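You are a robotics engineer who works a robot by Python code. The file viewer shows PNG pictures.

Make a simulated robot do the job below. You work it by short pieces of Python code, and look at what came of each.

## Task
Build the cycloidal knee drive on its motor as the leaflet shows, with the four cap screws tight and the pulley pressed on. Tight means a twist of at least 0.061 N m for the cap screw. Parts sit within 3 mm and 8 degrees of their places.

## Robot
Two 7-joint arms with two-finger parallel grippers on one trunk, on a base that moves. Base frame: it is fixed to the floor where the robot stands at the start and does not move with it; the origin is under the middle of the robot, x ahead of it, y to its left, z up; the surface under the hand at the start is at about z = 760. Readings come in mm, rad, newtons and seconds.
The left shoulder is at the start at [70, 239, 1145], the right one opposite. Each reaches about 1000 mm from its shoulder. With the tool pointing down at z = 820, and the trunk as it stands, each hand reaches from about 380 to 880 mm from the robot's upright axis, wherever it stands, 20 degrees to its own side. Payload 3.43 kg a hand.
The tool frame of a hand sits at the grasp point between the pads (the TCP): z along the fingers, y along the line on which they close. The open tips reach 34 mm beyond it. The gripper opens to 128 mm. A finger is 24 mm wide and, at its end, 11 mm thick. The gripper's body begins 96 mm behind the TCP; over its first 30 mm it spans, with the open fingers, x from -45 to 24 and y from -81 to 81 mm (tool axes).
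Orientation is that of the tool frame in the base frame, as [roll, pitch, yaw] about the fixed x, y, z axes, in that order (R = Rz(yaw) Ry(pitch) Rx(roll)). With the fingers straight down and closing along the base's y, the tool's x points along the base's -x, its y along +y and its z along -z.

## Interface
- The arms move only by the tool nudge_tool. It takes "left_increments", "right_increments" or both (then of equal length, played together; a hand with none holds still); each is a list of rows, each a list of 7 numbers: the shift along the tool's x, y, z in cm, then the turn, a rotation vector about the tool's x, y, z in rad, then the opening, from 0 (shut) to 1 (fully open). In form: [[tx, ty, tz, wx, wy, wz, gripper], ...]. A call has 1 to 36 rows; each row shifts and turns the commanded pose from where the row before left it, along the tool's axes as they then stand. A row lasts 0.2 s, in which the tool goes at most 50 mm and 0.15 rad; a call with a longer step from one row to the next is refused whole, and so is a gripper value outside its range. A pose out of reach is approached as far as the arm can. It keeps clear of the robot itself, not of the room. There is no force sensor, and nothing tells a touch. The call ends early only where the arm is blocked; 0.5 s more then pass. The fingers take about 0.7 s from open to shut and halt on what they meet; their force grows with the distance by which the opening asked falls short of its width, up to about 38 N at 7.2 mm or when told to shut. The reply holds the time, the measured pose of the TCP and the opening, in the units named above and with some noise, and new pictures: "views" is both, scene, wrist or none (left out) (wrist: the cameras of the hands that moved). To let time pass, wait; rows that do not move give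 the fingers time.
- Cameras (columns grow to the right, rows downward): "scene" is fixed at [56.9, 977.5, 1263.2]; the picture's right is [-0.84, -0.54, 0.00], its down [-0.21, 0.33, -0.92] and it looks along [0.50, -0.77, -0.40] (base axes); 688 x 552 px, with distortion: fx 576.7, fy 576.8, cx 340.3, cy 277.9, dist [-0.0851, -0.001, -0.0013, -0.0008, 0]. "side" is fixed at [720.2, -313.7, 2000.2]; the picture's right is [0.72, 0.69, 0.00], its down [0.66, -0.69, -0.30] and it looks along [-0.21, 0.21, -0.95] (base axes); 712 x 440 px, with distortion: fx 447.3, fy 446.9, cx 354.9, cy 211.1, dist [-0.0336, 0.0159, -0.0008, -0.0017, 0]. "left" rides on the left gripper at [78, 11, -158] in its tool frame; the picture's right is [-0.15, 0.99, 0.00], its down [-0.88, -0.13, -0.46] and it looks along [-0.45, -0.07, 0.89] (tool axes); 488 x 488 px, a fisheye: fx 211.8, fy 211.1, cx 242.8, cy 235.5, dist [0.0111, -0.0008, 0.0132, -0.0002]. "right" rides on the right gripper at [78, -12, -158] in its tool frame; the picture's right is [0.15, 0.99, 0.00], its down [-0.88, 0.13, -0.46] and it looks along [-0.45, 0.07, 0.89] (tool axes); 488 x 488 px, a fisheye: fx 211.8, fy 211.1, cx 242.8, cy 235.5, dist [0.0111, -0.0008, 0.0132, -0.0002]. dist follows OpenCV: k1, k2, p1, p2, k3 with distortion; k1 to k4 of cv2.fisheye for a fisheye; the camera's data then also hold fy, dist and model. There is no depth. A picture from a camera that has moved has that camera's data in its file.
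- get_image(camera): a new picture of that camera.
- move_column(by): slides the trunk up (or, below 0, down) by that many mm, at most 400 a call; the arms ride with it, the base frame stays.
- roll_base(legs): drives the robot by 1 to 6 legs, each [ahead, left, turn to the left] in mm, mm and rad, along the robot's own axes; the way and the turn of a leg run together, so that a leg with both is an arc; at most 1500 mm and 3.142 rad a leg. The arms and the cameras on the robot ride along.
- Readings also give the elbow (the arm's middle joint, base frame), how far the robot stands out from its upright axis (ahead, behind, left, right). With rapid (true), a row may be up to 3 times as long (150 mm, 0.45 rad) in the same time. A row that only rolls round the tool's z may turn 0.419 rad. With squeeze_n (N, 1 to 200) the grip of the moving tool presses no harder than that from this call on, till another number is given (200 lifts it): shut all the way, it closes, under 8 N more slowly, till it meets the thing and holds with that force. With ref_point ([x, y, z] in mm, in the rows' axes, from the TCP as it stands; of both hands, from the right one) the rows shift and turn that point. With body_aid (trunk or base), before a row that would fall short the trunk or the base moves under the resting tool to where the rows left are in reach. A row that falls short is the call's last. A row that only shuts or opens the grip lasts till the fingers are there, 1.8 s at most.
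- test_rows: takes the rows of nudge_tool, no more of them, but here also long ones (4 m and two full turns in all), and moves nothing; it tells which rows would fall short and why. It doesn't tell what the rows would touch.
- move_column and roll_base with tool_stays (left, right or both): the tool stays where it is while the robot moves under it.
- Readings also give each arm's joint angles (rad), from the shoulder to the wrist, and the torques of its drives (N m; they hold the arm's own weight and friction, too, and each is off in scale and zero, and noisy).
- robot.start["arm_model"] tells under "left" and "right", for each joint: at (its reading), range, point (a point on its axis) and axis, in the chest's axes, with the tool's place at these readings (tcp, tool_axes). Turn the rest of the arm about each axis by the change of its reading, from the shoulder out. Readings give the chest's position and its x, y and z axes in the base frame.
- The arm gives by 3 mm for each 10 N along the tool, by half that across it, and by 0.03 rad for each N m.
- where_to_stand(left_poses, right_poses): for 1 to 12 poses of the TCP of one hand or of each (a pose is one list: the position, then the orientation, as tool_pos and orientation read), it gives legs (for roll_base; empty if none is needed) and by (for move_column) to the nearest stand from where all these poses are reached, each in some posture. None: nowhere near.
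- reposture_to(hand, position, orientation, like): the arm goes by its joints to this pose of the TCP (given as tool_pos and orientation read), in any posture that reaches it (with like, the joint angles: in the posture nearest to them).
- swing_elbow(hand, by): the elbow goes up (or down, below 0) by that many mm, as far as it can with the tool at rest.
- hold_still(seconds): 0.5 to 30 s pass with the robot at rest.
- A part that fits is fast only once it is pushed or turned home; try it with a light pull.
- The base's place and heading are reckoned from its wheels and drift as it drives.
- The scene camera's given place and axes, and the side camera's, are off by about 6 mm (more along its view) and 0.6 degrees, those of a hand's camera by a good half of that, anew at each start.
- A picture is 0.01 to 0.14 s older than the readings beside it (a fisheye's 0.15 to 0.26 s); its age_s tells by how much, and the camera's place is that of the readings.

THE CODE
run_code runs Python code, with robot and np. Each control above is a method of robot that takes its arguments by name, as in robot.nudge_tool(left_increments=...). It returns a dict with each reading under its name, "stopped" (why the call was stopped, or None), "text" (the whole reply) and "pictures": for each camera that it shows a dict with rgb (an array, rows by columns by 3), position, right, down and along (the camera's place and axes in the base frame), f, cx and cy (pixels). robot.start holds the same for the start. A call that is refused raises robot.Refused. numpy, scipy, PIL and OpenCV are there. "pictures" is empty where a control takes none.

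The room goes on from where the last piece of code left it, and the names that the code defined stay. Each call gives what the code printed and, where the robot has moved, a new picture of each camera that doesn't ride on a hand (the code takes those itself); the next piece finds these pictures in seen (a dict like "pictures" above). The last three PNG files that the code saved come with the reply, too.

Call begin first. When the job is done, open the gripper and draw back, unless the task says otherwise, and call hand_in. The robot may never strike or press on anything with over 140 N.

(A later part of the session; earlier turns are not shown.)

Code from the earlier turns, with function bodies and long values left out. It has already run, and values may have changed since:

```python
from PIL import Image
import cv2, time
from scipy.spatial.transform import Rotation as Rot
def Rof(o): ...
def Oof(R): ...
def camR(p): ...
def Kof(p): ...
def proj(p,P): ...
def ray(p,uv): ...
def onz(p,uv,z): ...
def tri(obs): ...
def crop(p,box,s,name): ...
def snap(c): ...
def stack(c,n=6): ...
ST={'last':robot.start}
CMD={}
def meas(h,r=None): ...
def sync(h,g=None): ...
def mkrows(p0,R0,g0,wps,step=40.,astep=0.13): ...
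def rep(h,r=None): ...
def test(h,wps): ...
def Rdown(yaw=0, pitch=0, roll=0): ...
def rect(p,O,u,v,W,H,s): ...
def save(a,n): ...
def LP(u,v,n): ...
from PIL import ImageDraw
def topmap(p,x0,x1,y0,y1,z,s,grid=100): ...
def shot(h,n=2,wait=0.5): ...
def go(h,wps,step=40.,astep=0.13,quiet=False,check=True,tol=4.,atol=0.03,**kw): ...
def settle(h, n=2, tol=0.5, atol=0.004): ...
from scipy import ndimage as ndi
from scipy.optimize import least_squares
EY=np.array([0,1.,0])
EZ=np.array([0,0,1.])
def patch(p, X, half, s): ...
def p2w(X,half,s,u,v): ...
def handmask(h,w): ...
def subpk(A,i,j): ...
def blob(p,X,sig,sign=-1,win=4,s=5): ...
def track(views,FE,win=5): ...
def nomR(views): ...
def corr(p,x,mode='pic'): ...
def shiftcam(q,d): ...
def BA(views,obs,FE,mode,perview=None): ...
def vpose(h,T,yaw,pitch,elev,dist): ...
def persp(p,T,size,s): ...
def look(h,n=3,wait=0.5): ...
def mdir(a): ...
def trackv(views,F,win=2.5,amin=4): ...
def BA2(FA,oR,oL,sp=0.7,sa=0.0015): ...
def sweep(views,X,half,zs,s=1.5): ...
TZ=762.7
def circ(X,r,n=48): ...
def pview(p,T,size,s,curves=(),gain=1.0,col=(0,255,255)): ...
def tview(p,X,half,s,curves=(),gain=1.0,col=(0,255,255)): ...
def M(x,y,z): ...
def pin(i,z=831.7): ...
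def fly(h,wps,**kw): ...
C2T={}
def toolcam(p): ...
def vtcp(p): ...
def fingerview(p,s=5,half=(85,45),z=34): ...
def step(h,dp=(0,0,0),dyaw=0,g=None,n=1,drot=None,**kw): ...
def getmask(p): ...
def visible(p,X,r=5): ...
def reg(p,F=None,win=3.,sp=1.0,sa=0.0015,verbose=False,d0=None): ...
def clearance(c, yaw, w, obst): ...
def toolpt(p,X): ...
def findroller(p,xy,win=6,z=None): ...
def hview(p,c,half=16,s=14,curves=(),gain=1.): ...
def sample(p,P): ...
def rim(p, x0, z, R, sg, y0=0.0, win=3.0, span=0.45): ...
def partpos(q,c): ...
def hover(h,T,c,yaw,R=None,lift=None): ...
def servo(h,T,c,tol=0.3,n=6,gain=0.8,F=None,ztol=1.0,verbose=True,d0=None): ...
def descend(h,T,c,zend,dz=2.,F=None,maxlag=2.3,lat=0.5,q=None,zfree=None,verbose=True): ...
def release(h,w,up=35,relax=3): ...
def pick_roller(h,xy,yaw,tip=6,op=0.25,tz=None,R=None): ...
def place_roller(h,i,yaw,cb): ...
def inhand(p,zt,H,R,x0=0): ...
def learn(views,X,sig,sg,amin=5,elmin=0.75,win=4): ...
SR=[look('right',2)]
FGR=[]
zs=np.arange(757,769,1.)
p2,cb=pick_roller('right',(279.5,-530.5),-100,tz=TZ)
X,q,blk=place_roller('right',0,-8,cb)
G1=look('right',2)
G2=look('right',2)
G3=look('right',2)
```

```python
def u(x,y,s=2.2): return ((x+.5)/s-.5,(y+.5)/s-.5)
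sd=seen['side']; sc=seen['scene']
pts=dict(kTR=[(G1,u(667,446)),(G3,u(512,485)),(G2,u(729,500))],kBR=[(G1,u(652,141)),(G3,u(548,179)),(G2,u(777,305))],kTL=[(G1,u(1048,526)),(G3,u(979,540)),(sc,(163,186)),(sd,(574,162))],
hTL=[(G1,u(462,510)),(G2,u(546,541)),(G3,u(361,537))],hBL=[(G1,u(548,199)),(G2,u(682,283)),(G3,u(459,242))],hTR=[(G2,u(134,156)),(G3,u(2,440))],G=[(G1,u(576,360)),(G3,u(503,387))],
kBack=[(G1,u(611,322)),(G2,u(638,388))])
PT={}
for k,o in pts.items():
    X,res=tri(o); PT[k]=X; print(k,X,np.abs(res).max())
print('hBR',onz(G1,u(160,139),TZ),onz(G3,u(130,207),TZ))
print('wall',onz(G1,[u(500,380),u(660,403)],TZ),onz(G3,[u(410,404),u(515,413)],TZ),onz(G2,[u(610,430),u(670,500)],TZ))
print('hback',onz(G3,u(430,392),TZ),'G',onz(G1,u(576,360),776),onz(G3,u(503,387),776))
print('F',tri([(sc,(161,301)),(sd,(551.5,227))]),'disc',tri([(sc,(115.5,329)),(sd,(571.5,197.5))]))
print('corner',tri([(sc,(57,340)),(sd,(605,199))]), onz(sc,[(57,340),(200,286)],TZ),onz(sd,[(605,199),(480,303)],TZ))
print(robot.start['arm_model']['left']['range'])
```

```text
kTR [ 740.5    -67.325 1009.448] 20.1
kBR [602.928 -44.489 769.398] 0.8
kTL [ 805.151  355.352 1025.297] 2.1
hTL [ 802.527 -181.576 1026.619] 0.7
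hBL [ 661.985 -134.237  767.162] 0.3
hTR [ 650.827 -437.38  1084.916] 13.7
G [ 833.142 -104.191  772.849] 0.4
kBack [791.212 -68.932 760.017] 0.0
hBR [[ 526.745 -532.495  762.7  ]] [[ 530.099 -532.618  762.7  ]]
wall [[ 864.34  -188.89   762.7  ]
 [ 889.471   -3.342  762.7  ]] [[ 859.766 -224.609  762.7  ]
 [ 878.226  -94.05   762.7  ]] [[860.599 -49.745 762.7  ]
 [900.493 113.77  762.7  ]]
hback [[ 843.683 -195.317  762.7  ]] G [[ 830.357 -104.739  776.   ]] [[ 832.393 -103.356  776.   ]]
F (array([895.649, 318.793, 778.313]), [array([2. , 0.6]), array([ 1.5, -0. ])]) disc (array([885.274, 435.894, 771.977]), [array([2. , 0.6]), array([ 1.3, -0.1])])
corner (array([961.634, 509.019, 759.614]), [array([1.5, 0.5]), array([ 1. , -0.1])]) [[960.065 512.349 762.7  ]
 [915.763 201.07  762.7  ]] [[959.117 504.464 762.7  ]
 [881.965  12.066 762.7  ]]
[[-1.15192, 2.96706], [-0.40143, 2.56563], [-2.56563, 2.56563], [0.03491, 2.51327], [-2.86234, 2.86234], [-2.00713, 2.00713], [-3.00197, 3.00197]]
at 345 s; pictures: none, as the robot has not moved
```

```python
AM=robot.start['arm_model']
def FK(h,q,chest=None,cax=None):
    m=AM[h]; T=np.eye(4); fr=[]
    chest=np.array(ST['last']['chest position']) if chest is None else chest; cax=np.array(ST['last']['chest axes']).T if cax is None else cax
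    B=np.eye(4); B[:3,:3]=cax; B[:3,3]=chest; pts=[];axs=[]
    for i in range(7):
        a=np.array(m['axis'][i]); a=a/np.linalg.norm(a); p=np.array(m['point'][i])
        pts.append((B@T@np.r_[p,1])[:3]); axs.append((B@T)[:3,:3]@a)
        R=Rot.from_rotvec(a*(q[i]-m['at'][i])).as_matrix(); E=np.eye(4); E[:3,:3]=R; E[:3,3]=p-R@p; T=T@E
    W=B@T; return (W@np.r_[m['tcp'],1])[:3],W[:3,:3]@np.array(m['tool_axes']).T,np.array(pts),np.array(axs)
def boxpts(x,y,z,d=12):
    g=[np.linspace(a,b,max(2,int(np.ceil((b-a)/d))+1)) for a,b in(x,y,z)]; G=np.stack(np.meshgrid(*g,indexing='ij'),-1)
    m=np.ones(G.shape[:3],bool); m[1:-1,1:-1,1:-1]=False; return G[m]
def cylpts(a,b,r,d=15):
    a=np.array(a,float);b=np.array(b,float);L=np.linalg.norm(b-a);z=(b-a)/L;x=np.cross(z,[.3,.5,.8]);x/=np.linalg.norm(x);y=np.cross(z,x)
    t=np.linspace(0,1,max(2,int(L/d)+1));an=np.linspace(0,2*np.pi,20,endpoint=False)
    return (a+t[:,None,None]*(b-a)+r*(np.cos(an)[None,:,None]*x+np.sin(an)[None,:,None]*y)).reshape(-1,3)
def handpts(h,w):
    cy=11 if h=='left' else -12
    L=[boxpts((-12,12),(w/2,w/2+11),(-10,34)),boxpts((-12,12),(-w/2-11,-w/2),(-10,34)),boxpts((-13,13),(w/2,w/2+17),(-96,-10)),boxpts((-13,13),(-w/2-17,-w/2),(-96,-10)),
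       boxpts((-26,26),(-81,81),(-160,-96)),boxpts((-46,0),(-30,30),(-165,-96)),cylpts((0,0,-200),(0,0,-160),42),boxpts((58,108),(cy-22,cy+22),(-195,-148)),boxpts((30,70),(cy-10,cy+10),(-200,-175))]
    return np.vstack(L)
def armpts(h,q,w,chest=None,cax=None):
    P,R,pts,ax=FK(h,q,chest,cax); H=handpts(h,w)@R.T+P
    Wc=pts[5]; E=pts[3]; f=(Wc-pts[4]); f/=np.linalg.norm(f)
    A=np.vstack([cylpts(Wc-ax[5]*46,Wc+ax[5]*46,47),cylpts(Wc,pts[4],44),cylpts(pts[4],E,54),cylpts(E-ax[3]*58,E+ax[3]*58,60),cylpts(E,pts[1],55,30)])
    return H,A
def quad(a,b,d): return (np.array(a,float),np.array(b,float)-a,np.array(d,float)-a)
kBL=np.array([662,372,765.]);kBR=np.array([603,-44.5,765.]);kTL=np.array([805.2,355.4,1027]);hBL=np.array([662,-134.2,765.]);hBR=np.array([528.5,-532.5,765]);hTL=np.array([802.5,-181.6,1027.])
QUADS={'knee':quad(kBL,kBR,kTL),'hip':quad(hBL,hBR,hTL)}
WN=np.array([-0.99,0.1415,0]);WP=np.array([876.5,-104,0])
def dists(Pn):
    out={'wall':((Pn-WP)@WN).min()}
    for k,(o,a,b) in QUADS.items():
        d=Pn-o; s=np.clip(d@a/(a@a),0,1); t=np.clip(d@b/(b@b),0,1); out[k]=np.linalg.norm(d-s[:,None]*a-t[:,None]*b,axis=1).min()
    return out
def overlay(p,Pn,box,s):
    a=np.array(crop(p,box,s,'tmp_.jpg')); uv=(proj(p,Pn)+.5-np.array(box[:2]))*s
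    for x,y in uv: cv2.circle(a,(int(x),int(y)),1,(0,255,255),-1)
    return a
r=ST['last']
for h in('left','right'): print(FK(h,r[h+'_joint angles'])[0],r[h+'_tool_pos'],FK(h,r[h+'_joint angles'])[2][3],r[h+'_elbow'])
H,A=armpts('right',r['right_joint angles'],128)
a=overlay(seen['side'],np.vstack([H,A]),(0,190,300,340),4); b=overlay(seen['scene'],np.vstack([H,A]),(440,0,640,150),4)
save(a,'a.png');save(b,'b.png')
```

```text
[475.303 300.897 981.571] [479.8, 299.2, 978.8] [ 309.056  593.552 1184.018] [311.2, 591.9, 1183.2]
[ 444.541 -399.156 1002.31 ] [449.5, -400.3, 998.9] [ 218.268 -639.09  1168.182] [219.6, -640.6, 1167.7]
at 345 s; pictures: a.png, b.png
```

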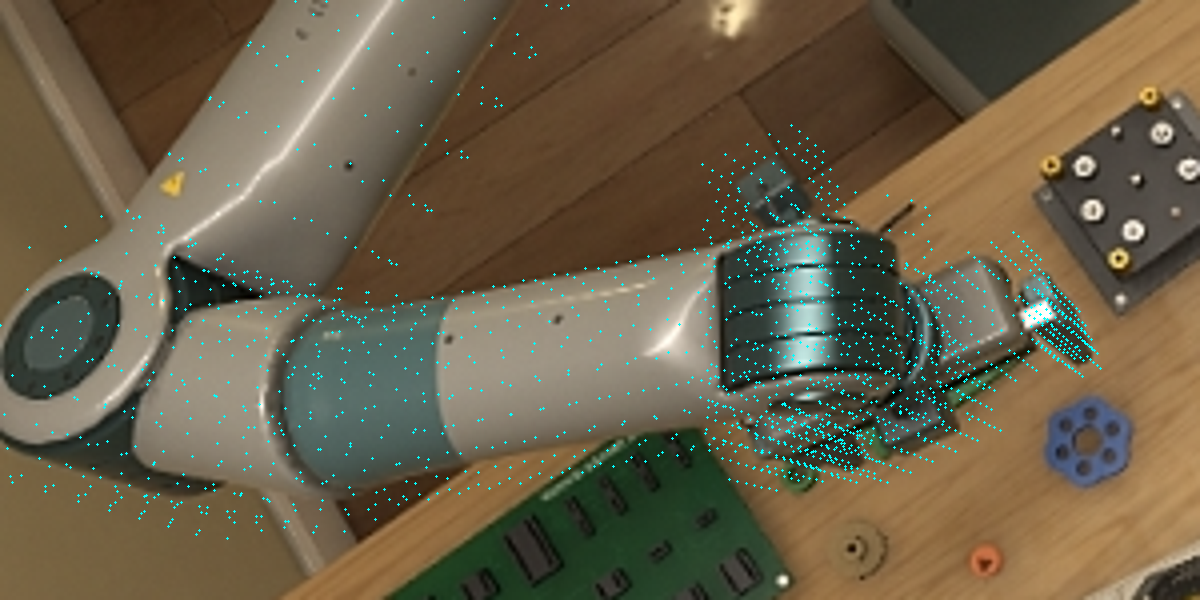

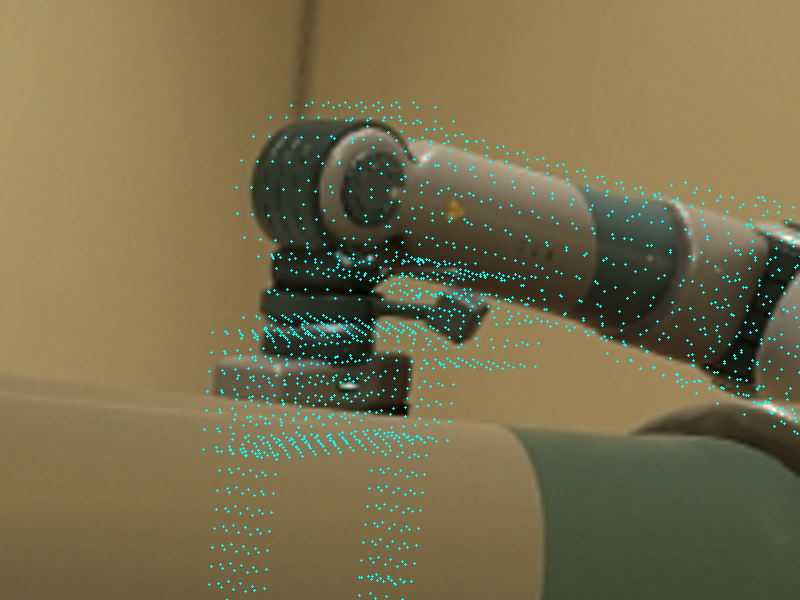

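```python
def IK(h,P,R,q0,chest,cax=np.eye(3),ez=None):
    lo,hi=np.array(AM[h]['range']).T
    def f(q):
        p,r,pts,_=FK(h,q,chest,cax); o=np.r_[p-P,200*Rot.from_matrix(r@R.T).as_rotvec(),(q-q0)*0.3]
        return o if ez is None else np.r_[o,0.1*(pts[3,2]-ez)]
    s=least_squares(f,np.clip(q0,lo+.03,hi-.03),bounds=(lo+.02,hi-.02)); return s.x,np.linalg.norm(s.fun[:6])
def handclear(h,T,yaw,pitch,w,c=(0,0,27)):
    R=Rdown(yaw,pitch); P=np.array(T)-R@np.array(c); H=handpts(h,w)@R.T+P
    Wc=P-236*R[:,2]; d=dists(H); dw=dists(Wc[None]); 
    return P,R,{k:round(min(d[k],dw[k]-55)) for k in d}
G=np.array([832,-104,776.]);F=np.array([896,319,776.])
for name,T,h in(('G',G,'right'),('F',F,'left')):
    res=[]
    for yaw in range(-100,61,10):
        for pitch in range(0,41,4):
            P,R,d=handclear(h,T,yaw,pitch,26); res.append((min(d.values()),yaw,pitch,d))
    res.sort(key=lambda a:-a[0]); print(name); [print(a) for a in res[:8]]
```

```text
G
(11, 0, 8, {'wall': 12, 'knee': 11, 'hip': 14})
(8, 10, 8, {'wall': 8, 'knee': 16, 'hip': 14})
(7, 10, 12, {'wall': 16, 'knee': 7, 'hip': 12})
(6, -10, 4, {'wall': 6, 'knee': 17, 'hip': 12})
(5, -30, 8, {'wall': 6, 'knee': 5, 'hip': 8})
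(3, -20, 8, {'wall': 10, 'knee': 5, 'hip': 3})
(3, -10, 8, {'wall': 15, 'knee': 7, 'hip': 3})
(3, 0, 4, {'wall': 3, 'knee': 26, 'hip': 23})
F
(13, -60, 40, {'wall': 13, 'knee': 18, 'hip': 480})
(8, -60, 36, {'wall': 8, 'knee': 19, 'hip': 480})
(8, -50, 32, {'wall': 14, 'knee': 8, 'hip': 462})
(8, -50, 36, {'wall': 14, 'knee': 8, 'hip': 467})
(8, -50, 40, {'wall': 14, 'knee': 8, 'hip': 472})
(6, -50, 28, {'wall': 12, 'knee': 6, 'hip': 457})
(4, -40, 36, {'wall': 16, 'knee': 4, 'hip': 452})
(3, -60, 32, {'wall': 3, 'knee': 20, 'hip': 477})
at 345 s; pictures: none, as the robot has not moved
```

```python
fly('right',[((450,-330,930),Rdown(0),0.2)])
Rl=Rdown(-90,75); cam=np.array([440,20,1020.]); Pl=cam-Rl@C2T['left'][0]; print(Pl)
fly('left',[((450,100,1060),Rdown(-60,30),1.0),(Pl,Rl)])
def handshot():
    p=look('left',3); P,R=meas('right'); return p,P,R
def toolview(p,P,R,ax,s=3.2):
    uu=R[:,ax]; O=P-uu*130-R[:,2]*300
    im=Image.fromarray((255*np.clip(rect(p,O,uu,R[:,2],260,350,s)/255*1.5,0,1)**.8).astype(np.uint8)); d=ImageDraw.Draw(im)
    for a in range(-120,121,20):
        for z in range(-280,41,20): x,y=(a+130)*s,(z+300)*s; d.ellipse([x-1,y-1,x+1,y+1],fill=(0,255,255))
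        d.text(((a+130)*s-6,2),str(a),fill=(0,255,255))
    for z in range(-280,41,20): d.text((2,(z+300)*s-5),str(z),fill=(0,255,255))
    return np.array(im)
HS1=handshot(); a=toolview(*HS1,0,2.8)
fly('right',[(None,Rdown(-90))]); HS2=handshot(); b=toolview(*HS2,1,2.8)
save(np.hstack([a,b]),'a.png')
```

```text
[ 426.372 -152.518 1058.017]
at 358 s; pictures: scene, side, a.png
```

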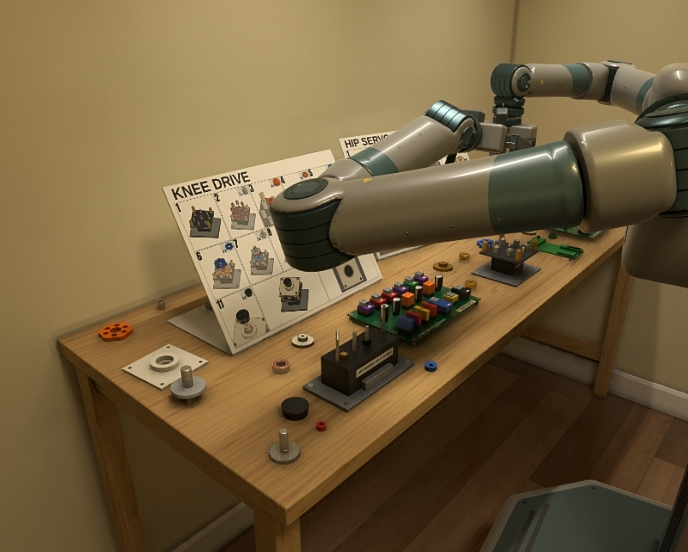

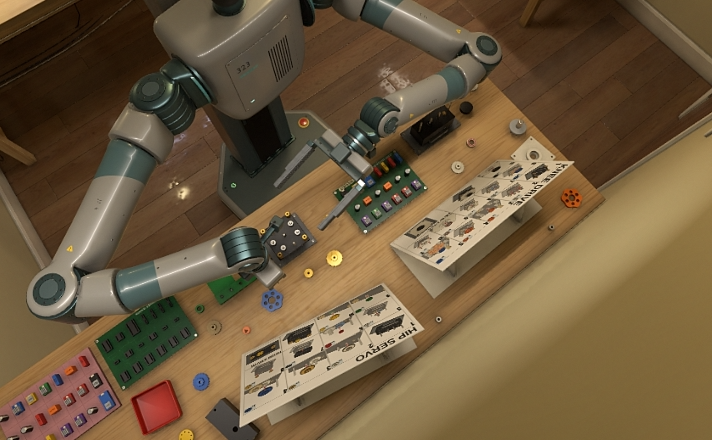

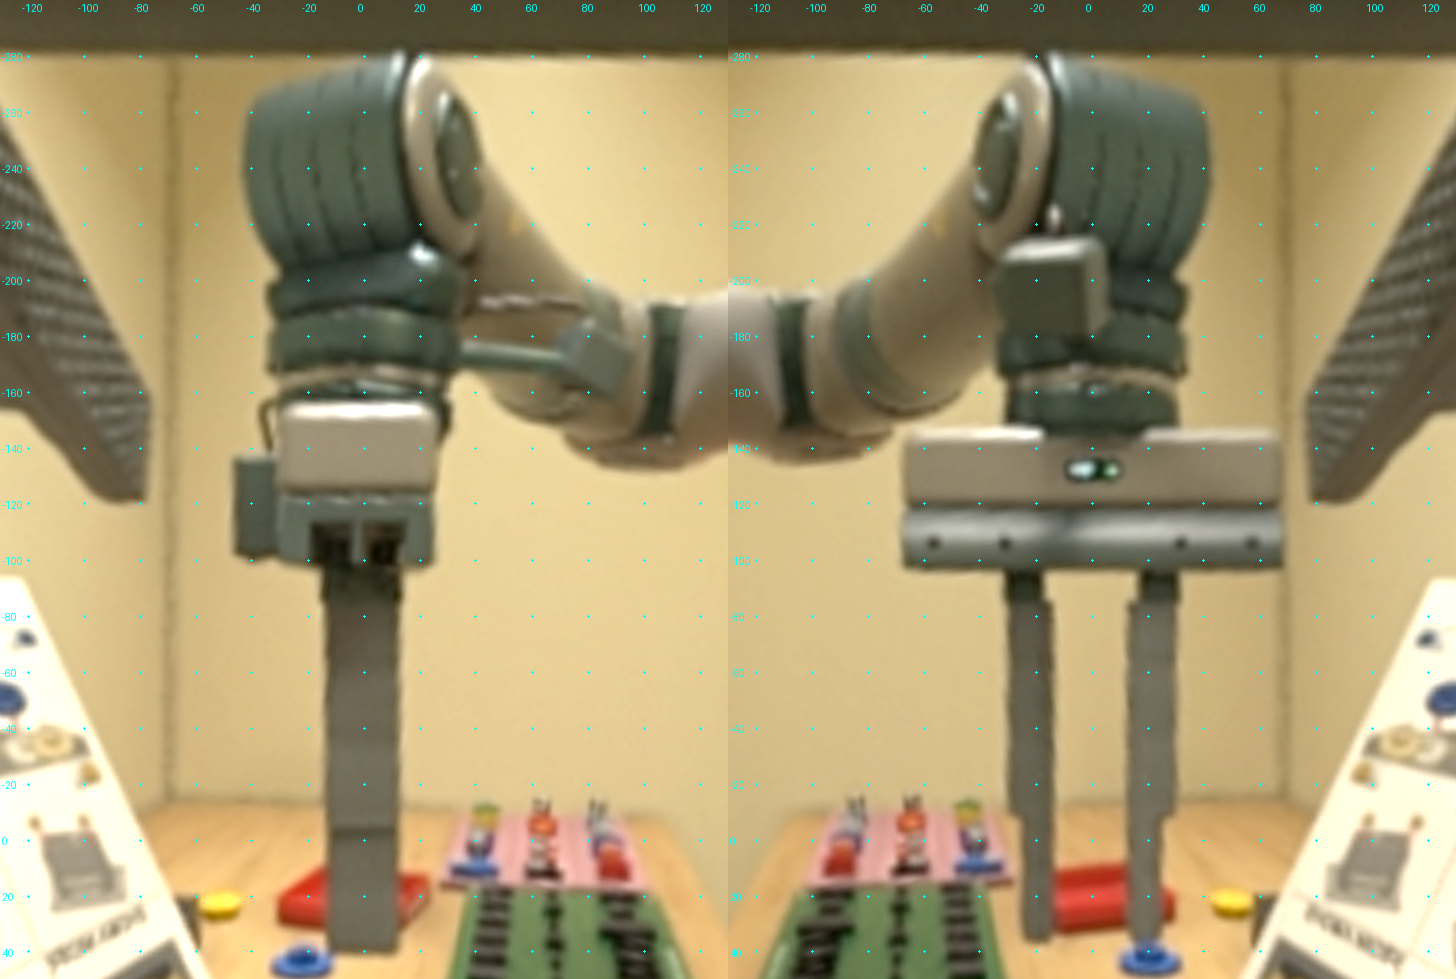

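```python
def handpts(h,w):
    cy=13 if h=='left' else -12
    L=[boxpts((-12,12),(w/2,w/2+11),(-10,34)),boxpts((-12,12),(-w/2-11,-w/2),(-10,34)),boxpts((-13,13),(w/2,w/2+17),(-110,-10)),boxpts((-13,13),(-w/2-17,-w/2),(-110,-10)),
       boxpts((-25,25),(-65,65),(-146,-96)),boxpts((-46,0),(-25,25),(-140,-96)),cylpts((0,0,-205),(0,0,-146),35),boxpts((66,100),(cy-18,cy+18),(-194,-152)),boxpts((30,70),(cy-8,cy+8),(-196,-170))]
    return np.vstack(L)
def armpts(h,q,w,chest=None,cax=None):
    P,R,pts,ax=FK(h,q,chest,cax); H=handpts(h,w)@R.T+P
    Wc=pts[5]; E=pts[3]
    A=np.vstack([cylpts(Wc-ax[5]*36,Wc+ax[5]*36,39,10),cylpts(Wc,(Wc+pts[4])/2,41),cylpts((Wc+pts[4])/2,pts[4],46),cylpts(pts[4],E,54),cylpts(E-ax[3]*58,E+ax[3]*58,60),cylpts(E,pts[1],55,30)])
    return H,A
def handclear(h,T,yaw,pitch,w,c=(0,0,27)):
    R=Rdown(yaw,pitch); P=np.array(T)-R@np.array(c); H=handpts(h,w)@R.T+P
    Wc=P-236*R[:,2]; d=dists(H); dw=dists(Wc[None]); 
    return P,R,{k:round(min(d[k],dw[k]-46)) for k in d}
for name,T,h in(('G',G,'right'),('G',G,'left'),('F',F,'left')):
    res=[]
    for yaw in range(-100,61,10):
        for pitch in range(0,41,3):
            P,R,d=handclear(h,T,yaw,pitch,28,(-3,0,27)); res.append((min(d.values()),yaw,pitch,d))
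    res.sort(key=lambda a:-a[0]); print(name,h); [print(a) for a in res[:7]]
fly('left',[((450,100,1060),Rdown(-60,30),1.0),((480,300,1000),Rdown(-20))])
```

```text
G right
(15, 10, 12, {'wall': 21, 'knee': 15, 'hip': 21})
(14, 0, 9, {'wall': 18, 'knee': 14, 'hip': 18})
(14, 10, 9, {'wall': 14, 'knee': 20, 'hip': 19})
(13, -10, 6, {'wall': 13, 'knee': 20, 'hip': 17})
(12, 10, 15, {'wall': 26, 'knee': 12, 'hip': 15})
(11, 0, 6, {'wall': 11, 'knee': 25, 'hip': 24})
(11, 20, 15, {'wall': 23, 'knee': 24, 'hip': 11})
G left
(15, 10, 12, {'wall': 21, 'knee': 15, 'hip': 21})
(15, 20, 12, {'wall': 17, 'knee': 24, 'hip': 15})
(14, 0, 9, {'wall': 18, 'knee': 14, 'hip': 18})
(14, 10, 9, {'wall': 14, 'knee': 20, 'hip': 25})
(14, 20, 15, {'wall': 23, 'knee': 24, 'hip': 14})
(12, 10, 15, {'wall': 26, 'knee': 12, 'hip': 15})
(11, 0, 6, {'wall': 11, 'knee': 16, 'hip': 24})
F left
(18, -40, 39, {'wall': 18, 'knee': 21, 'hip': 470})
(16, -40, 36, {'wall': 18, 'knee': 16, 'hip': 467})
(15, -50, 30, {'wall': 15, 'knee': 21, 'hip': 474})
(15, -50, 33, {'wall': 15, 'knee': 28, 'hip': 478})
(15, -50, 36, {'wall': 15, 'knee': 29, 'hip': 481})
(15, -50, 39, {'wall': 15, 'knee': 29, 'hip': 481})
(14, -60, 30, {'wall': 14, 'knee': 40, 'hip': 481})
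at 363 s; pictures: scene, side
```

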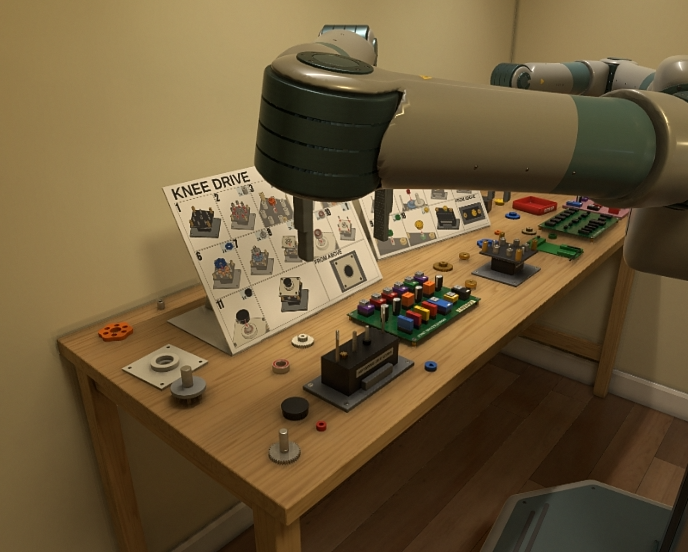

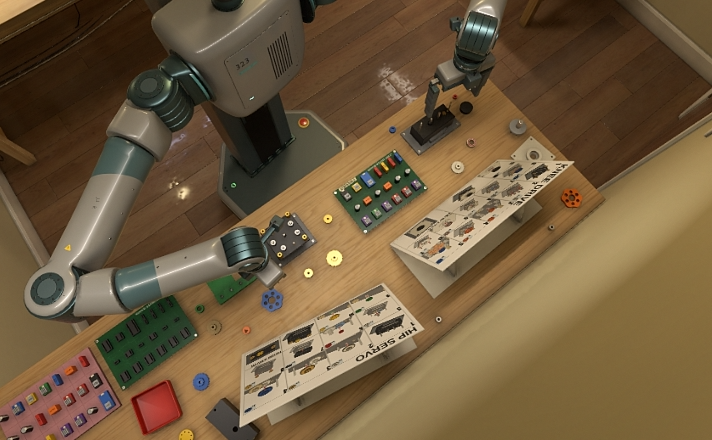

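```python
from scipy.optimize import minimize
HP={}
def hclear(h,P,R,w):
    if (h,w) not in HP: HP[h,w]=handpts(h,w)
    H=HP[h,w]@R.T+P; d=dists(H); dw=dists((P-236*R[:,2])[None]); return np.array([min(d[k],dw[k]-46) for k in d])
def plan_up(h,P,yaw,pitch,w,zs,cap=30):
    path=[np.r_[P,yaw,pitch,0]]
    for z in zs:
        prev=path[-1]
        def cost(x):
            y=np.r_[x[0],x[1],z,x[2],x[3],x[4]]; c=[]
            for t in(0.5,1):
                m=prev+(y-prev)*t; c.append(hclear(h,m[:3],Rdown(*m[3:]),w))
            c=np.minimum(np.concatenate(c),cap)
            return 3*np.log(np.exp(-c/3).sum())+0.012*((x[:2]-prev[:2])**2).sum()+0.05*((x[2:]-prev[3:])**2).sum()+0.01*x[4]**2
        s=minimize(cost,prev[[0,1,3,4,5]],method='Powell',options=dict(xtol=.2,ftol=1e-3)); x=s.x; path.append(np.r_[x[0],x[1],z,x[2:]])
    return path
PG,RG,_=handclear('right',G,8,11,28,(-3,0,27))
pathG=plan_up('right',PG,8,11,28,np.arange(PG[2]+20,1100,20))
q=np.array(ST['last']['right_joint angles']); ch=np.array(ST['last']['chest position']); print(ch)
for m in pathG: print(m.round(0),hclear('right',m[:3],Rdown(*m[3:]),28).round(0))
for bx,dz in((0,0),(0,60),(90,0),(90,80)):
    for ez in(1080,1130,1180,1230,1300):
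        c=ch+[bx,0,dz]; qq,err=IK('right',PG,RG,q,c,ez=ez); H,A=armpts('right',qq,28,c,np.eye(3))
        print(bx,dz,FK('right',qq,c,np.eye(3))[2][3].round(0),round(err,1),qq.round(2),{k:round(v) for k,v in dists(A).items()})
```

```text
[   3.3    0.6 1146.8]
[ 824. -105.  802.    8.   11.    0.] [19. 15. 21.]
[ 823. -105.  822.   11.   10.   -3.] [17. 31. 17.]
[823. -97. 842.  14.   9.  -2.] [15. 33. 15.]
[821. -86. 862.  15.   7.   3.] [19. 23. 26.]
[822. -85. 882.  11.   7.   5.] [19. 18. 30.]
[820. -85. 902.   7.   6.   4.] [19. 21. 30.]
[817. -84. 922.   3.   6.   3.] [23. 24. 34.]
[816. -84. 942.  -1.   7.   3.] [27. 28. 40.]
[814. -84. 962.  -2.   8.   2.] [31. 35. 49.]
[814. -84. 982.  -2.   8.   1.] [31. 47. 63.]
[ 814.  -84. 1002.   -2.    8.    1.] [31. 50. 64.]
[ 814.  -84. 1022.   -2.    8.    1.] [31. 53. 67.]
[ 814.  -84. 1042.   -2.    8.    1.] [31. 58. 70.]
[ 814.  -84. 1062.   -2.    8.    1.] [30. 61. 72.]
[ 814.  -84. 1082.   -2.    8.    1.] [30. 64. 75.]
0 0 [ 491. -282. 1080.] 0.0 [ 1.41  0.18 -1.57  0.8  -1.76  1.27 -2.63] {'wall': 42, 'knee': 21, 'hip': 22}
0 0 [ 497. -270. 1130.] 0.0 [ 1.56  0.14 -2.01  0.8  -1.36  1.08 -2.63] {'wall': 42, 'knee': 21, 'hip': 22}
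0 0 [ 497. -229. 1178.] 0.0 [ 1.7   0.02 -2.55  0.8  -0.78  0.87 -2.77] {'wall': 43, 'knee': 21, 'hip': 23}
0 0 [ 497. -230. 1180.] 0.9 [ 1.71  0.02 -2.55  0.81 -0.78  0.87 -2.77] {'wall': 44, 'knee': 20, 'hip': 23}
0 0 [ 497. -231. 1182.] 2.1 [ 1.71  0.03 -2.55  0.83 -0.79  0.86 -2.76] {'wall': 45, 'knee': 20, 'hip': 24}
0 60 [ 478. -259. 1080.] 0.0 [ 1.24  0.12 -1.3   0.69 -2.03  1.29 -2.72] {'wall': 42, 'knee': 20, 'hip': 23}
0 60 [ 491. -259. 1130.] 0.0 [ 1.4   0.12 -1.83  0.69 -1.55  1.1  -2.67] {'wall': 42, 'knee': 21, 'hip': 22}
0 60 [ 497. -228. 1180.] 0.0 [ 1.56  0.02 -2.43  0.69 -0.92  0.88 -2.76] {'wall': 43, 'knee': 21, 'hip': 23}
0 60 [ 498. -220. 1189.] 0.9 [ 1.59 -0.   -2.55  0.7  -0.79  0.84 -2.8 ] {'wall': 44, 'knee': 20, 'hip': 24}
0 60 [ 498. -222. 1191.] 2.3 [ 1.59  0.   -2.55  0.72 -0.8   0.83 -2.78] {'wall': 46, 'knee': 20, 'hip': 24}
90 0 [ 563. -367. 1080.] 0.0 [ 1.4   0.38 -1.6   1.34 -1.84  1.32 -2.29] {'wall': 45, 'knee': 25, 'hip': 18}
90 0 [ 571. -359. 1130.] 0.0 [ 1.55  0.36 -1.86  1.34 -1.67  1.15 -2.25] {'wall': 46, 'knee': 23, 'hip': 20}
90 0 [ 575. -338. 1180.] 0.0 [ 1.69  0.3  -2.13  1.34 -1.48  0.97 -2.25] {'wall': 46, 'knee': 23, 'hip': 20}
90 0 [ 576. -297. 1230.] 0.0 [ 1.82  0.19 -2.42  1.34 -1.21  0.76 -2.32] {'wall': 45, 'knee': 25, 'hip': 20}
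90 0 [ 575. -275. 1248.] 0.5 [ 1.87  0.13 -2.55  1.34 -1.07  0.67 -2.37] {'wall': 45, 'knee': 23, 'hip': 20}
90 80 [ 546. -352. 1080.] 0.0 [ 1.19  0.34 -1.43  1.24 -2.04  1.33 -2.37] {'wall': 44, 'knee': 25, 'hip': 20}
90 80 [ 562. -351. 1130.] 0.0 [ 1.34  0.34 -1.72  1.24 -1.85  1.16 -2.3 ] {'wall': 45, 'knee': 25, 'hip': 20}
90 80 [ 574. -337. 1180.] 0.0 [ 1.49  0.3  -2.    1.24 -1.66  0.99 -2.26] {'wall': 46, 'knee': 23, 'hip': 20}
90 80 [ 583. -305. 1230.] 0.0 [ 1.62  0.21 -2.31  1.24 -1.41  0.78 -2.27] {'wall': 46, 'knee': 24, 'hip': 20}
90 80 [ 586. -268. 1263.] 0.4 [ 1.71  0.11 -2.55  1.24 -1.16  0.62 -2.34] {'wall': 45, 'knee': 23, 'hip': 20}
at 363 s; pictures: none, as the robot has not moved
```

```python
def nowclear(h):
    r=ST['last']; q=r[h+'_joint angles']; w=r[h+'_grip_width']; H,A=armpts(h,q,w); P=FK(h,q)[0]; off=meas(h)[0]-P
    a,b=dists(H+off),dists(A+off); return {k:(round(a[k]),round(b[k])) for k in a}
def follow(h,path,mn=8,step_=20):
    for m in path:
        go(h,[(m[:3],Rdown(*m[3:]))],step=step_,astep=0.07,quiet=True,tol=5); c=nowclear(h); print(m.round(0),c,'elbow',ST['last'][h+'_elbow'],'q7',ST['last'][h+'_joint angles'][6])
        assert min(min(v) for v in c.values())>mn
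fly('right',[((480,-300,1100),Rdown(-10,4),0.22),((700,-150,1110),Rdown(-2,8)),((814,-84,1110),None)]); settle('right'); print(nowclear('right'))
follow('right',[pathG[i] for i in(12,9,7,6,5,4,3)])
p=look('right',3); W,a=findroller(p,G[:2],8); print(W,a)
save(np.hstack([np.array(topmap(p,770,900,-190,-30,776,3,10)),cv2.resize(p['rgb'][:300],(634,390))]),'a.png')
```

```text
{'wall': (30, 45), 'knee': (78, 260), 'hip': (87, 267)}
[ 814.  -84. 1042.   -2.    8.    1.] {'wall': (31, 47), 'knee': (57, 203), 'hip': (72, 213)} elbow [490.1, -257.7, 1223.9] q7 -2.461
[814. -84. 982.  -2.   8.   1.] {'wall': (30, 46), 'knee': (48, 145), 'hip': (61, 166)} elbow [496.9, -267.0, 1192.3] q7 -2.423
[816. -84. 942.  -1.   7.   3.] {'wall': (28, 43), 'knee': (27, 107), 'hip': (39, 136)} elbow [496.3, -262.7, 1172.9] q7 -2.431
[817. -84. 922.   3.   6.   3.] {'wall': (24, 38), 'knee': (23, 88), 'hip': (33, 118)} elbow [497.5, -255.0, 1159.1] q7 -2.525
[820. -85. 902.   7.   6.   4.] {'wall': (19, 33), 'knee': (21, 69), 'hip': (28, 101)} elbow [500.2, -249.8, 1149.5] q7 -2.616
[822. -85. 882.  11.   7.   5.] {'wall': (20, 38), 'knee': (18, 48), 'hip': (29, 89)} elbow [499.6, -253.4, 1137.7] q7 -2.651
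[821. -86. 862.  15.   7.   3.] {'wall': (20, 39), 'knee': (22, 29), 'hip': (26, 71)} elbow [498.3, -259.2, 1125.0] q7 -2.721
[ 836.359 -102.211  776.7  ] 13.281379535660548
at 379 s; pictures: scene, side, a.png
```

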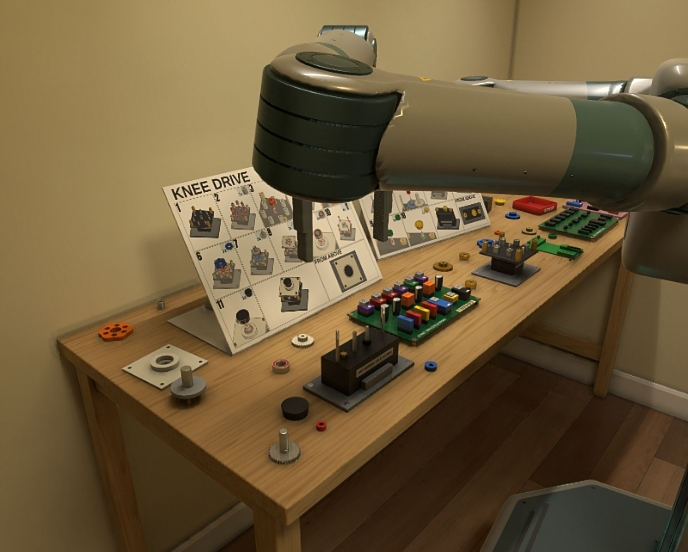

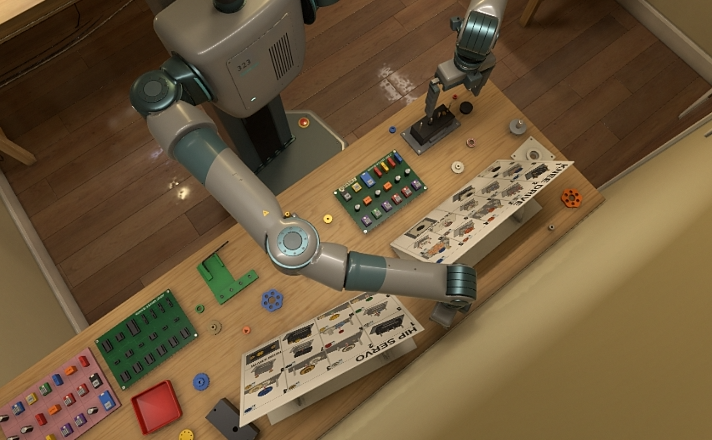

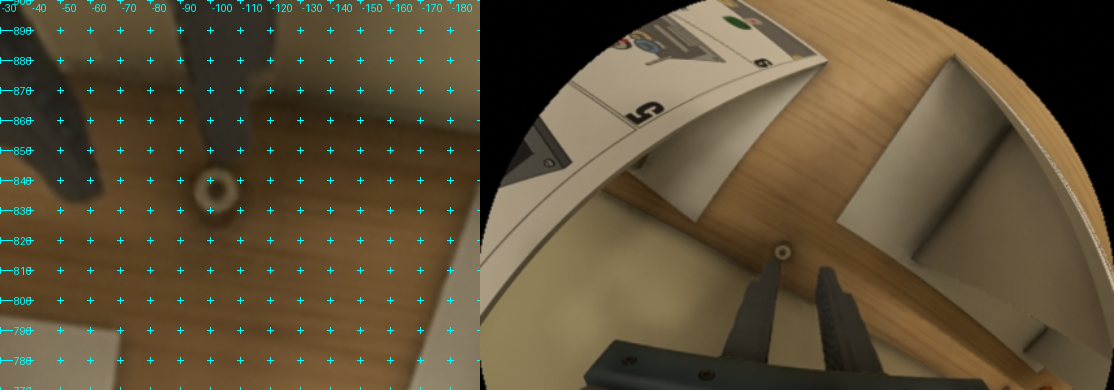

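```python
def rim2(p,c,ax,R,sg,win=3.,span=0.45):
    q=toolcam(p); ex=np.cross(EY,ax); ex/=np.linalg.norm(ex); xs=np.arange(-win,win+.01,.1); an=np.linspace(-span,span,9)
    P=np.array([c+ex*(x+sg*R*np.cos(a))+EY*R*np.sin(a) for x in xs for a in an])
    v=sample(q,P).reshape(len(xs),len(an),3).mean(1); g=np.linalg.norm(ndi.gaussian_filter1d(v,2,axis=0,order=1),axis=1)
    i=g[2:-2].argmax()+2; return xs[i],g[i]*10
def tcirc(c,ax,R,n=48):
    ex=np.cross(EY,ax); ex/=np.linalg.norm(ex); a=np.linspace(0,2*np.pi,n+1); return c+R*(np.cos(a)[:,None]*ex+np.sin(a)[:,None]*EY)
def inhand2(p,ct,ax,H,R):
    ct=np.array([ct[0],0,ct[2]]); ex=np.cross(EY,ax); ex/=np.linalg.norm(ex)
    a=rim2(p,ct,ax,R,-1); b=rim2(p,ct+H*ax,ax,R,1); print('rims',np.round(a,2),np.round(b,2))
    return ct+H*ax+ex*(a[0]*a[1]**2+b[0]*b[1]**2)/(a[1]**2+b[1]**2)
def grab_tilted(h,W,tz,cx=-2,tip=6.5):
    for it in range(2):
        p=look(h,2); W2,a=findroller(p,W,4,tz+13.7); P,R=vtcp(p); print('seen',W2,round(a,1),'tcp',P,nowclear(h))
        if a>4: W=W2
        d=np.array([W[0],W[1],tz+tip])-R@np.array([cx,0,34])-P; assert np.linalg.norm(d[:2])<9,d
        if it==0: step(h,(d[0],d[1],0)); step(h,(0,0,d[2]+6),n=2)
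        else: step(h,d,n=2)
    print(nowclear(h),ST['last'][h+'_joint torques'])
    step(h,g=0.0,squeeze_n=20); p=look(h,1,0.8); ct=toolpt(p,[W[0],W[1],tz+14]); ax=vtcp(p)[1].T@(-EZ); print('width',p['w'],'in tool',ct,ax)
    return ct,ax
sh=np.array([2.5,1.5,0,0,0,0])
follow('right',[pathG[2]+sh*.5,np.r_[PG+[2.5,1.5,22],8,11,0]])
ct,ax=grab_tilted('right',W,TZ-0.5)
assert 11<ST['last']['right_grip_width']<14.5
step('right',(0,0,18),n=2)
follow('right',[pathG[i] for i in(2,3,4,5,6,7,9,12)]+[np.r_[814,-84,1110,-2,8,0]])
```

```text
[824. -96. 842.  14.   9.  -2.] {'wall': (15, 33), 'knee': (34, 33), 'hip': (16, 31)} elbow [498.8, -287.0, 1108.3] q7 -2.751
[ 826. -104.  824.    8.   11.    0.] {'wall': (18, 41), 'knee': (29, 25), 'hip': (14, 29)} elbow [495.3, -294.7, 1099.2] q7 -2.59
seen [ 835.403 -103.504  775.9  ] 11.8 tcp [ 826.715 -104.003  825.863] {'wall': (18, 42), 'knee': (28, 25), 'hip': (14, 30)}
seen [ 835.698 -102.511  775.9  ] 12.8 tcp [ 827.144 -104.338  807.245] {'wall': (15, 39), 'knee': (38, 22), 'hip': (23, 22)}
{'wall': (18, 42), 'knee': (38, 19), 'hip': (23, 22)} [46.06, 1.02, 10.36, 0.47, 0.15, -0.35, 0.27]
width 12.5 in tool [-3.037 -0.556 26.045] [0.189 0.005 0.982]
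[823. -97. 842.  14.   9.  -2.] {'wall': (16, 33), 'knee': (33, 34), 'hip': (14, 32)} elbow [494.6, -290.6, 1109.9] q7 -2.747
[821. -86. 862.  15.   7.   3.] {'wall': (20, 40), 'knee': (22, 29), 'hip': (25, 70)} elbow [500.3, -263.8, 1126.0] q7 -2.707
[822. -85. 882.  11.   7.   5.] {'wall': (19, 37), 'knee': (18, 49), 'hip': (31, 90)} elbow [500.5, -249.0, 1139.6] q7 -2.655
[820. -85. 902.   7.   6.   4.] {'wall': (20, 35), 'knee': (20, 68), 'hip': (30, 103)} elbow [500.0, -245.8, 1147.7] q7 -2.615
[817. -84. 922.   3.   6.   3.] {'wall': (24, 39), 'knee': (22, 87), 'hip': (35, 118)} elbow [500.8, -256.5, 1158.9] q7 -2.525
[816. -84. 942.  -1.   7.   3.] {'wall': (28, 43), 'knee': (26, 106), 'hip': (40, 135)} elbow [498.1, -261.0, 1170.7] q7 -2.442
[814. -84. 982.  -2.   8.   1.] {'wall': (31, 47), 'knee': (48, 144), 'hip': (62, 166)} elbow [493.9, -268.2, 1192.9] q7 -2.412
[ 814.  -84. 1042.   -2.    8.    1.] {'wall': (30, 46), 'knee': (58, 203), 'hip': (78, 213)} elbow [494.5, -255.6, 1223.6] q7 -2.464
[ 814  -84 1110   -2    8    0] {'wall': (31, 47), 'knee': (77, 260), 'hip': (93, 267)} elbow [485.7, -228.7, 1261.2] q7 -2.546
at 396 s; pictures: scene, side
```

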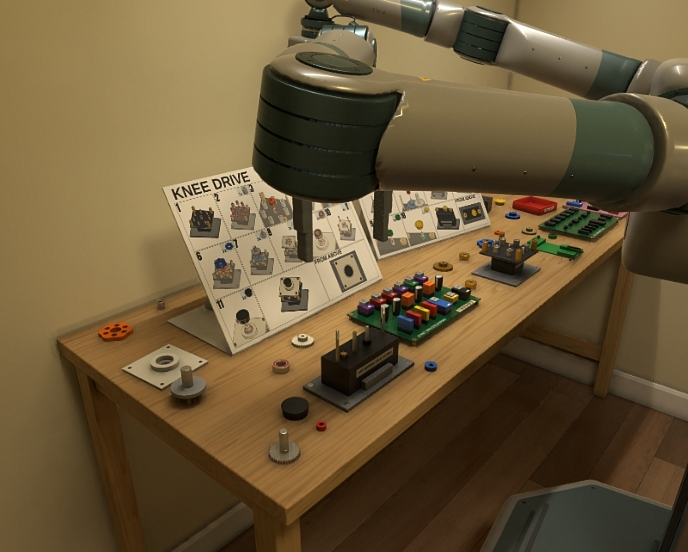

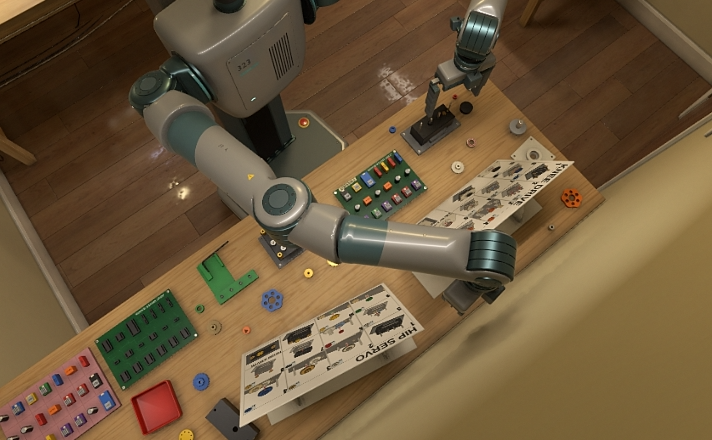

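```python
def setdown(h,zfast,zmin,lagmax=1.8,dz=1.5):
    # lower until the arm lags its command: contact
    P=CMD[h][0]; go(h,[((P[0],P[1],zfast),None)],step=15,quiet=True,tol=6)
    m=[]
    while CMD[h][0][2]>zmin:
        step(h,(0,0,-dz)); m.append(meas(h)[0][2]-CMD[h][0][2])
        if len(m)>2 and m[-1]-np.median(m[:-1])>lagmax: break
    print('setdown lag',np.round(m,1),'z',meas(h)[0][2]); return m[-1]-np.median(m[:-1])
fly('right',[((600,-200,1110),Rdown(-30,11)),((490,-315,950),Rdown(-86,11)),((490,-315,850),None)])
p=look('right',3); cb=inhand2(p,ct,ax,14,7); print(cb,p['w'])
save(hview(p,cb-14*ax,curves=[tcirc(cb,ax,7),tcirc(cb-14*ax,ax,7)],gain=1.5),'a.png')
lag=setdown('right',809,794)
W=partpos(look('right',1),cb); print(W)
release('right',30,50,lag-0.3)
fly('right',[((W[0],W[1],855),Rdown(-86))])
p2,cb=pick_roller('right',W[:2],-86,tz=TZ-0.5)
X,q,blk=place_roller('right',2,-86,cb)
save(tview(q,M(0,0,831.7),60,5,[circ(partpos(q,cb)+EZ*14,7)],1.5),'b.png')
```

```text
rims [ 0.3  28.92] [ 0.8  11.85]
[-0.019  0.075 39.722] 12.5
setdown lag [ 0.7 -1.1 -0.9 -0.1 -0.1 -0.5  0.1  1.6  3.1] z 798.6
[ 491.968 -321.724  762.808]
seen [ 491.805 -321.389  775.9  ] 36.7 tcp [ 494.824 -322.316  859.223]
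seen [ 491.13  -321.918  775.9  ] 24.0 tcp [ 490.687 -323.098  807.289]
width 13.1 in tool [-0.393  0.853 26.076]
rims [-0.2  76.73] [-0.3  17.93]
[-0.205  0.    40.076] 13.1
servo [0.364 0.15  0.068] 8
ended [-0.011 -0.008  1.04 ] True
at 431 s; pictures: scene, side, a.png, b.png
```

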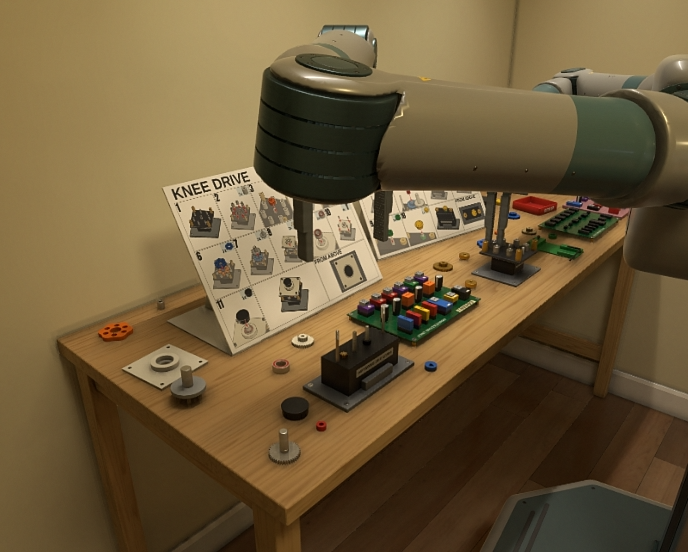

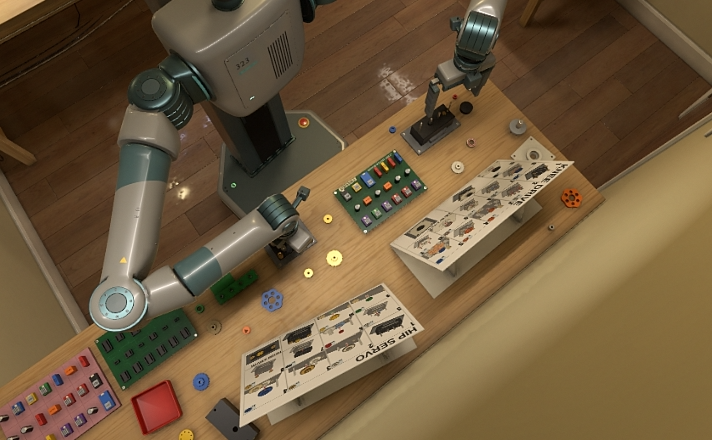

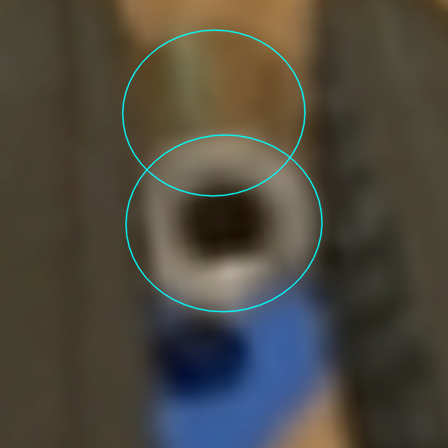

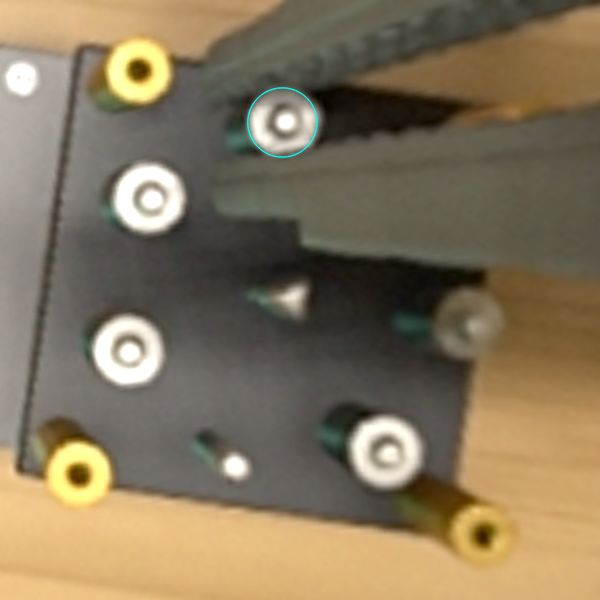

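```python
release('right',18.5)
fly('right',[(CMD['right'][0]*[1,1,0]+[0,0,930],None),((400,-470,1000),Rdown(-30))])
q=np.array(ST['last']['left_joint angles']); ch=np.array(ST['last']['chest position']); print(ch,ST['last']['robot x, y, heading'])
D1=np.array([885,436,768.])
for yaw,pitch in((-45,30),(-50,27),(-40,36)):
  PF,RF,d=handclear('left',F,yaw,pitch,28,(-3,0,27)); print(yaw,pitch,d)
  for bx,by in((0,0),(60,0),(110,0)):
    for ez in(1080,1200):
        c=ch+[bx,by,0]; qq,err=IK('left',PF,RF,q,c,ez=ez); H,A=armpts('left',qq,28,c,np.eye(3))
        print(' ',bx,by,FK('left',qq,c,np.eye(3))[2][3].round(0),round(err,1),qq.round(2),{k:round(v) for k,v in dists(A).items()})
for yaw,pitch in((-8,0),(-8,8),(-30,0),(-30,10),(-50,10)):
    PD,RD,d=handclear('left',D1,yaw,pitch,76,(0,0,30)); c=ch+[110,0,0]; qq,err=IK('left',PD,RD,q,c,ez=1150); H,A=armpts('left',qq,76,c,np.eye(3))
    print(yaw,pitch,d,FK('left',qq,c,np.eye(3))[2][3].round(0),round(err,1),qq.round(2),{k:round(v) for k,v in dists(A).items()})
```

```text
[   2.    -0.2 1148.7] [0.3, 3.5, -0.001]
-45 30 {'wall': 17, 'knee': 12, 'hip': 468}
  0 0 [ 477.  346. 1076.] 0.7 [ 1.44  0.3  -2.35  0.24  2.84 -1.   -1.13] {'wall': 99, 'knee': 5, 'hip': 512}
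  0 0 [ 475.  368. 1101.] 4.4 [ 1.51  0.36 -2.39  0.42  2.84 -0.89 -1.09] {'wall': 104, 'knee': 6, 'hip': 529}
  60 0 [ 478.  478. 1080.] 0.0 [ 1.38  0.66 -1.63  0.95  1.86 -0.89 -0.63] {'wall': 106, 'knee': 14, 'hip': 536}
  60 0 [ 511.  432. 1175.] 0.5 [ 1.7   0.51 -2.54  0.95  2.84 -0.61 -1.03] {'wall': 100, 'knee': 7, 'hip': 532}
  110 0 [ 491.  525. 1080.] 0.0 [ 1.35  0.8  -1.61  1.23  1.71 -0.86 -0.45] {'wall': 102, 'knee': 17, 'hip': 535}
  110 0 [ 534.  475. 1200.] 0.0 [ 1.78  0.62 -2.52  1.23  2.63 -0.47 -0.87] {'wall': 104, 'knee': 11, 'hip': 534}
-50 27 {'wall': 16, 'knee': 14, 'hip': 471}
  0 0 [ 479.  333. 1071.] 9.9 [ 1.34  0.28 -1.04  0.17  1.5  -1.16 -1.12] {'wall': 97, 'knee': 2, 'hip': 495}
  0 0 [ 478.  348. 1087.] 10.8 [ 1.47  0.31 -2.4   0.29  2.84 -1.   -1.17] {'wall': 97, 'knee': 1, 'hip': 516}
  60 0 [ 490.  459. 1080.] 0.0 [ 1.38  0.61 -1.61  0.85  1.88 -0.99 -0.76] {'wall': 92, 'knee': 15, 'hip': 537}
  60 0 [ 518.  418. 1167.] 0.6 [ 1.68  0.47 -2.54  0.85  2.84 -0.73 -1.1 ] {'wall': 84, 'knee': 9, 'hip': 534}
  110 0 [ 502.  512. 1080.] 0.0 [ 1.36  0.76 -1.59  1.16  1.75 -0.95 -0.57] {'wall': 86, 'knee': 19, 'hip': 537}
  110 0 [ 543.  461. 1200.] 0.0 [ 1.78  0.58 -2.54  1.16  2.68 -0.57 -0.98] {'wall': 87, 'knee': 12, 'hip': 535}
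-40 36 {'wall': 18, 'knee': 16, 'hip': 467}
  0 0 [ 451.  421. 1080.] 0.0 [ 1.41  0.51 -1.81  0.62  2.23 -0.79 -0.85] {'wall': 129, 'knee': 12, 'hip': 535}
  0 0 [ 462.  406. 1119.] 1.9 [ 1.55  0.45 -2.36  0.65  2.84 -0.68 -1.05] {'wall': 127, 'knee': 10, 'hip': 532}
  60 0 [ 461.  501. 1080.] 0.0 [ 1.37  0.73 -1.68  1.07  1.86 -0.72 -0.52] {'wall': 131, 'knee': 15, 'hip': 537}
  60 0 [ 497.  458. 1174.] 0.5 [ 1.71  0.58 -2.49  1.08  2.84 -0.44 -1.01] {'wall': 126, 'knee': 11, 'hip': 533}
  110 0 [ 475.  542. 1080.] 0.0 [ 1.35  0.86 -1.65  1.33  1.68 -0.69 -0.32] {'wall': 127, 'knee': 16, 'hip': 537}
  110 0 [ 523.  491. 1199.] 0.0 [ 1.79  0.67 -2.54  1.33  2.71 -0.3  -0.9 ] {'wall': 128, 'knee': 12, 'hip': 534}
-8 0 {'wall': 22, 'knee': 68, 'hip': 545} [ 568.  419. 1150.] 0.0 [ 1.63  0.48 -2.38  0.68  2.25 -1.16 -0.11] {'wall': 25, 'knee': 50, 'hip': 571}
-8 8 {'wall': 40, 'knee': 50, 'hip': 543} [ 534.  479. 1150.] 0.0 [ 1.62  0.66 -2.12  0.96  1.91 -1.04  0.08] {'wall': 63, 'knee': 54, 'hip': 580}
-30 0 {'wall': 16, 'knee': 68, 'hip': 544} [ 568.  419. 1150.] 0.0 [ 1.63  0.48 -2.38  0.68  2.25 -1.16 -0.5 ] {'wall': 25, 'knee': 50, 'hip': 571}
-30 10 {'wall': 37, 'knee': 64, 'hip': 549} [ 530.  485. 1150.] 0.0 [ 1.62  0.67 -2.14  0.94  2.01 -1.01 -0.38] {'wall': 72, 'knee': 69, 'hip': 595}
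-50 10 {'wall': 23, 'knee': 74, 'hip': 559} [ 539.  472. 1150.] 0.0 [ 1.62  0.63 -2.22  0.84  2.19 -1.04 -0.84] {'wall': 60, 'knee': 81, 'hip': 606}
at 438 s; pictures: scene, side
```

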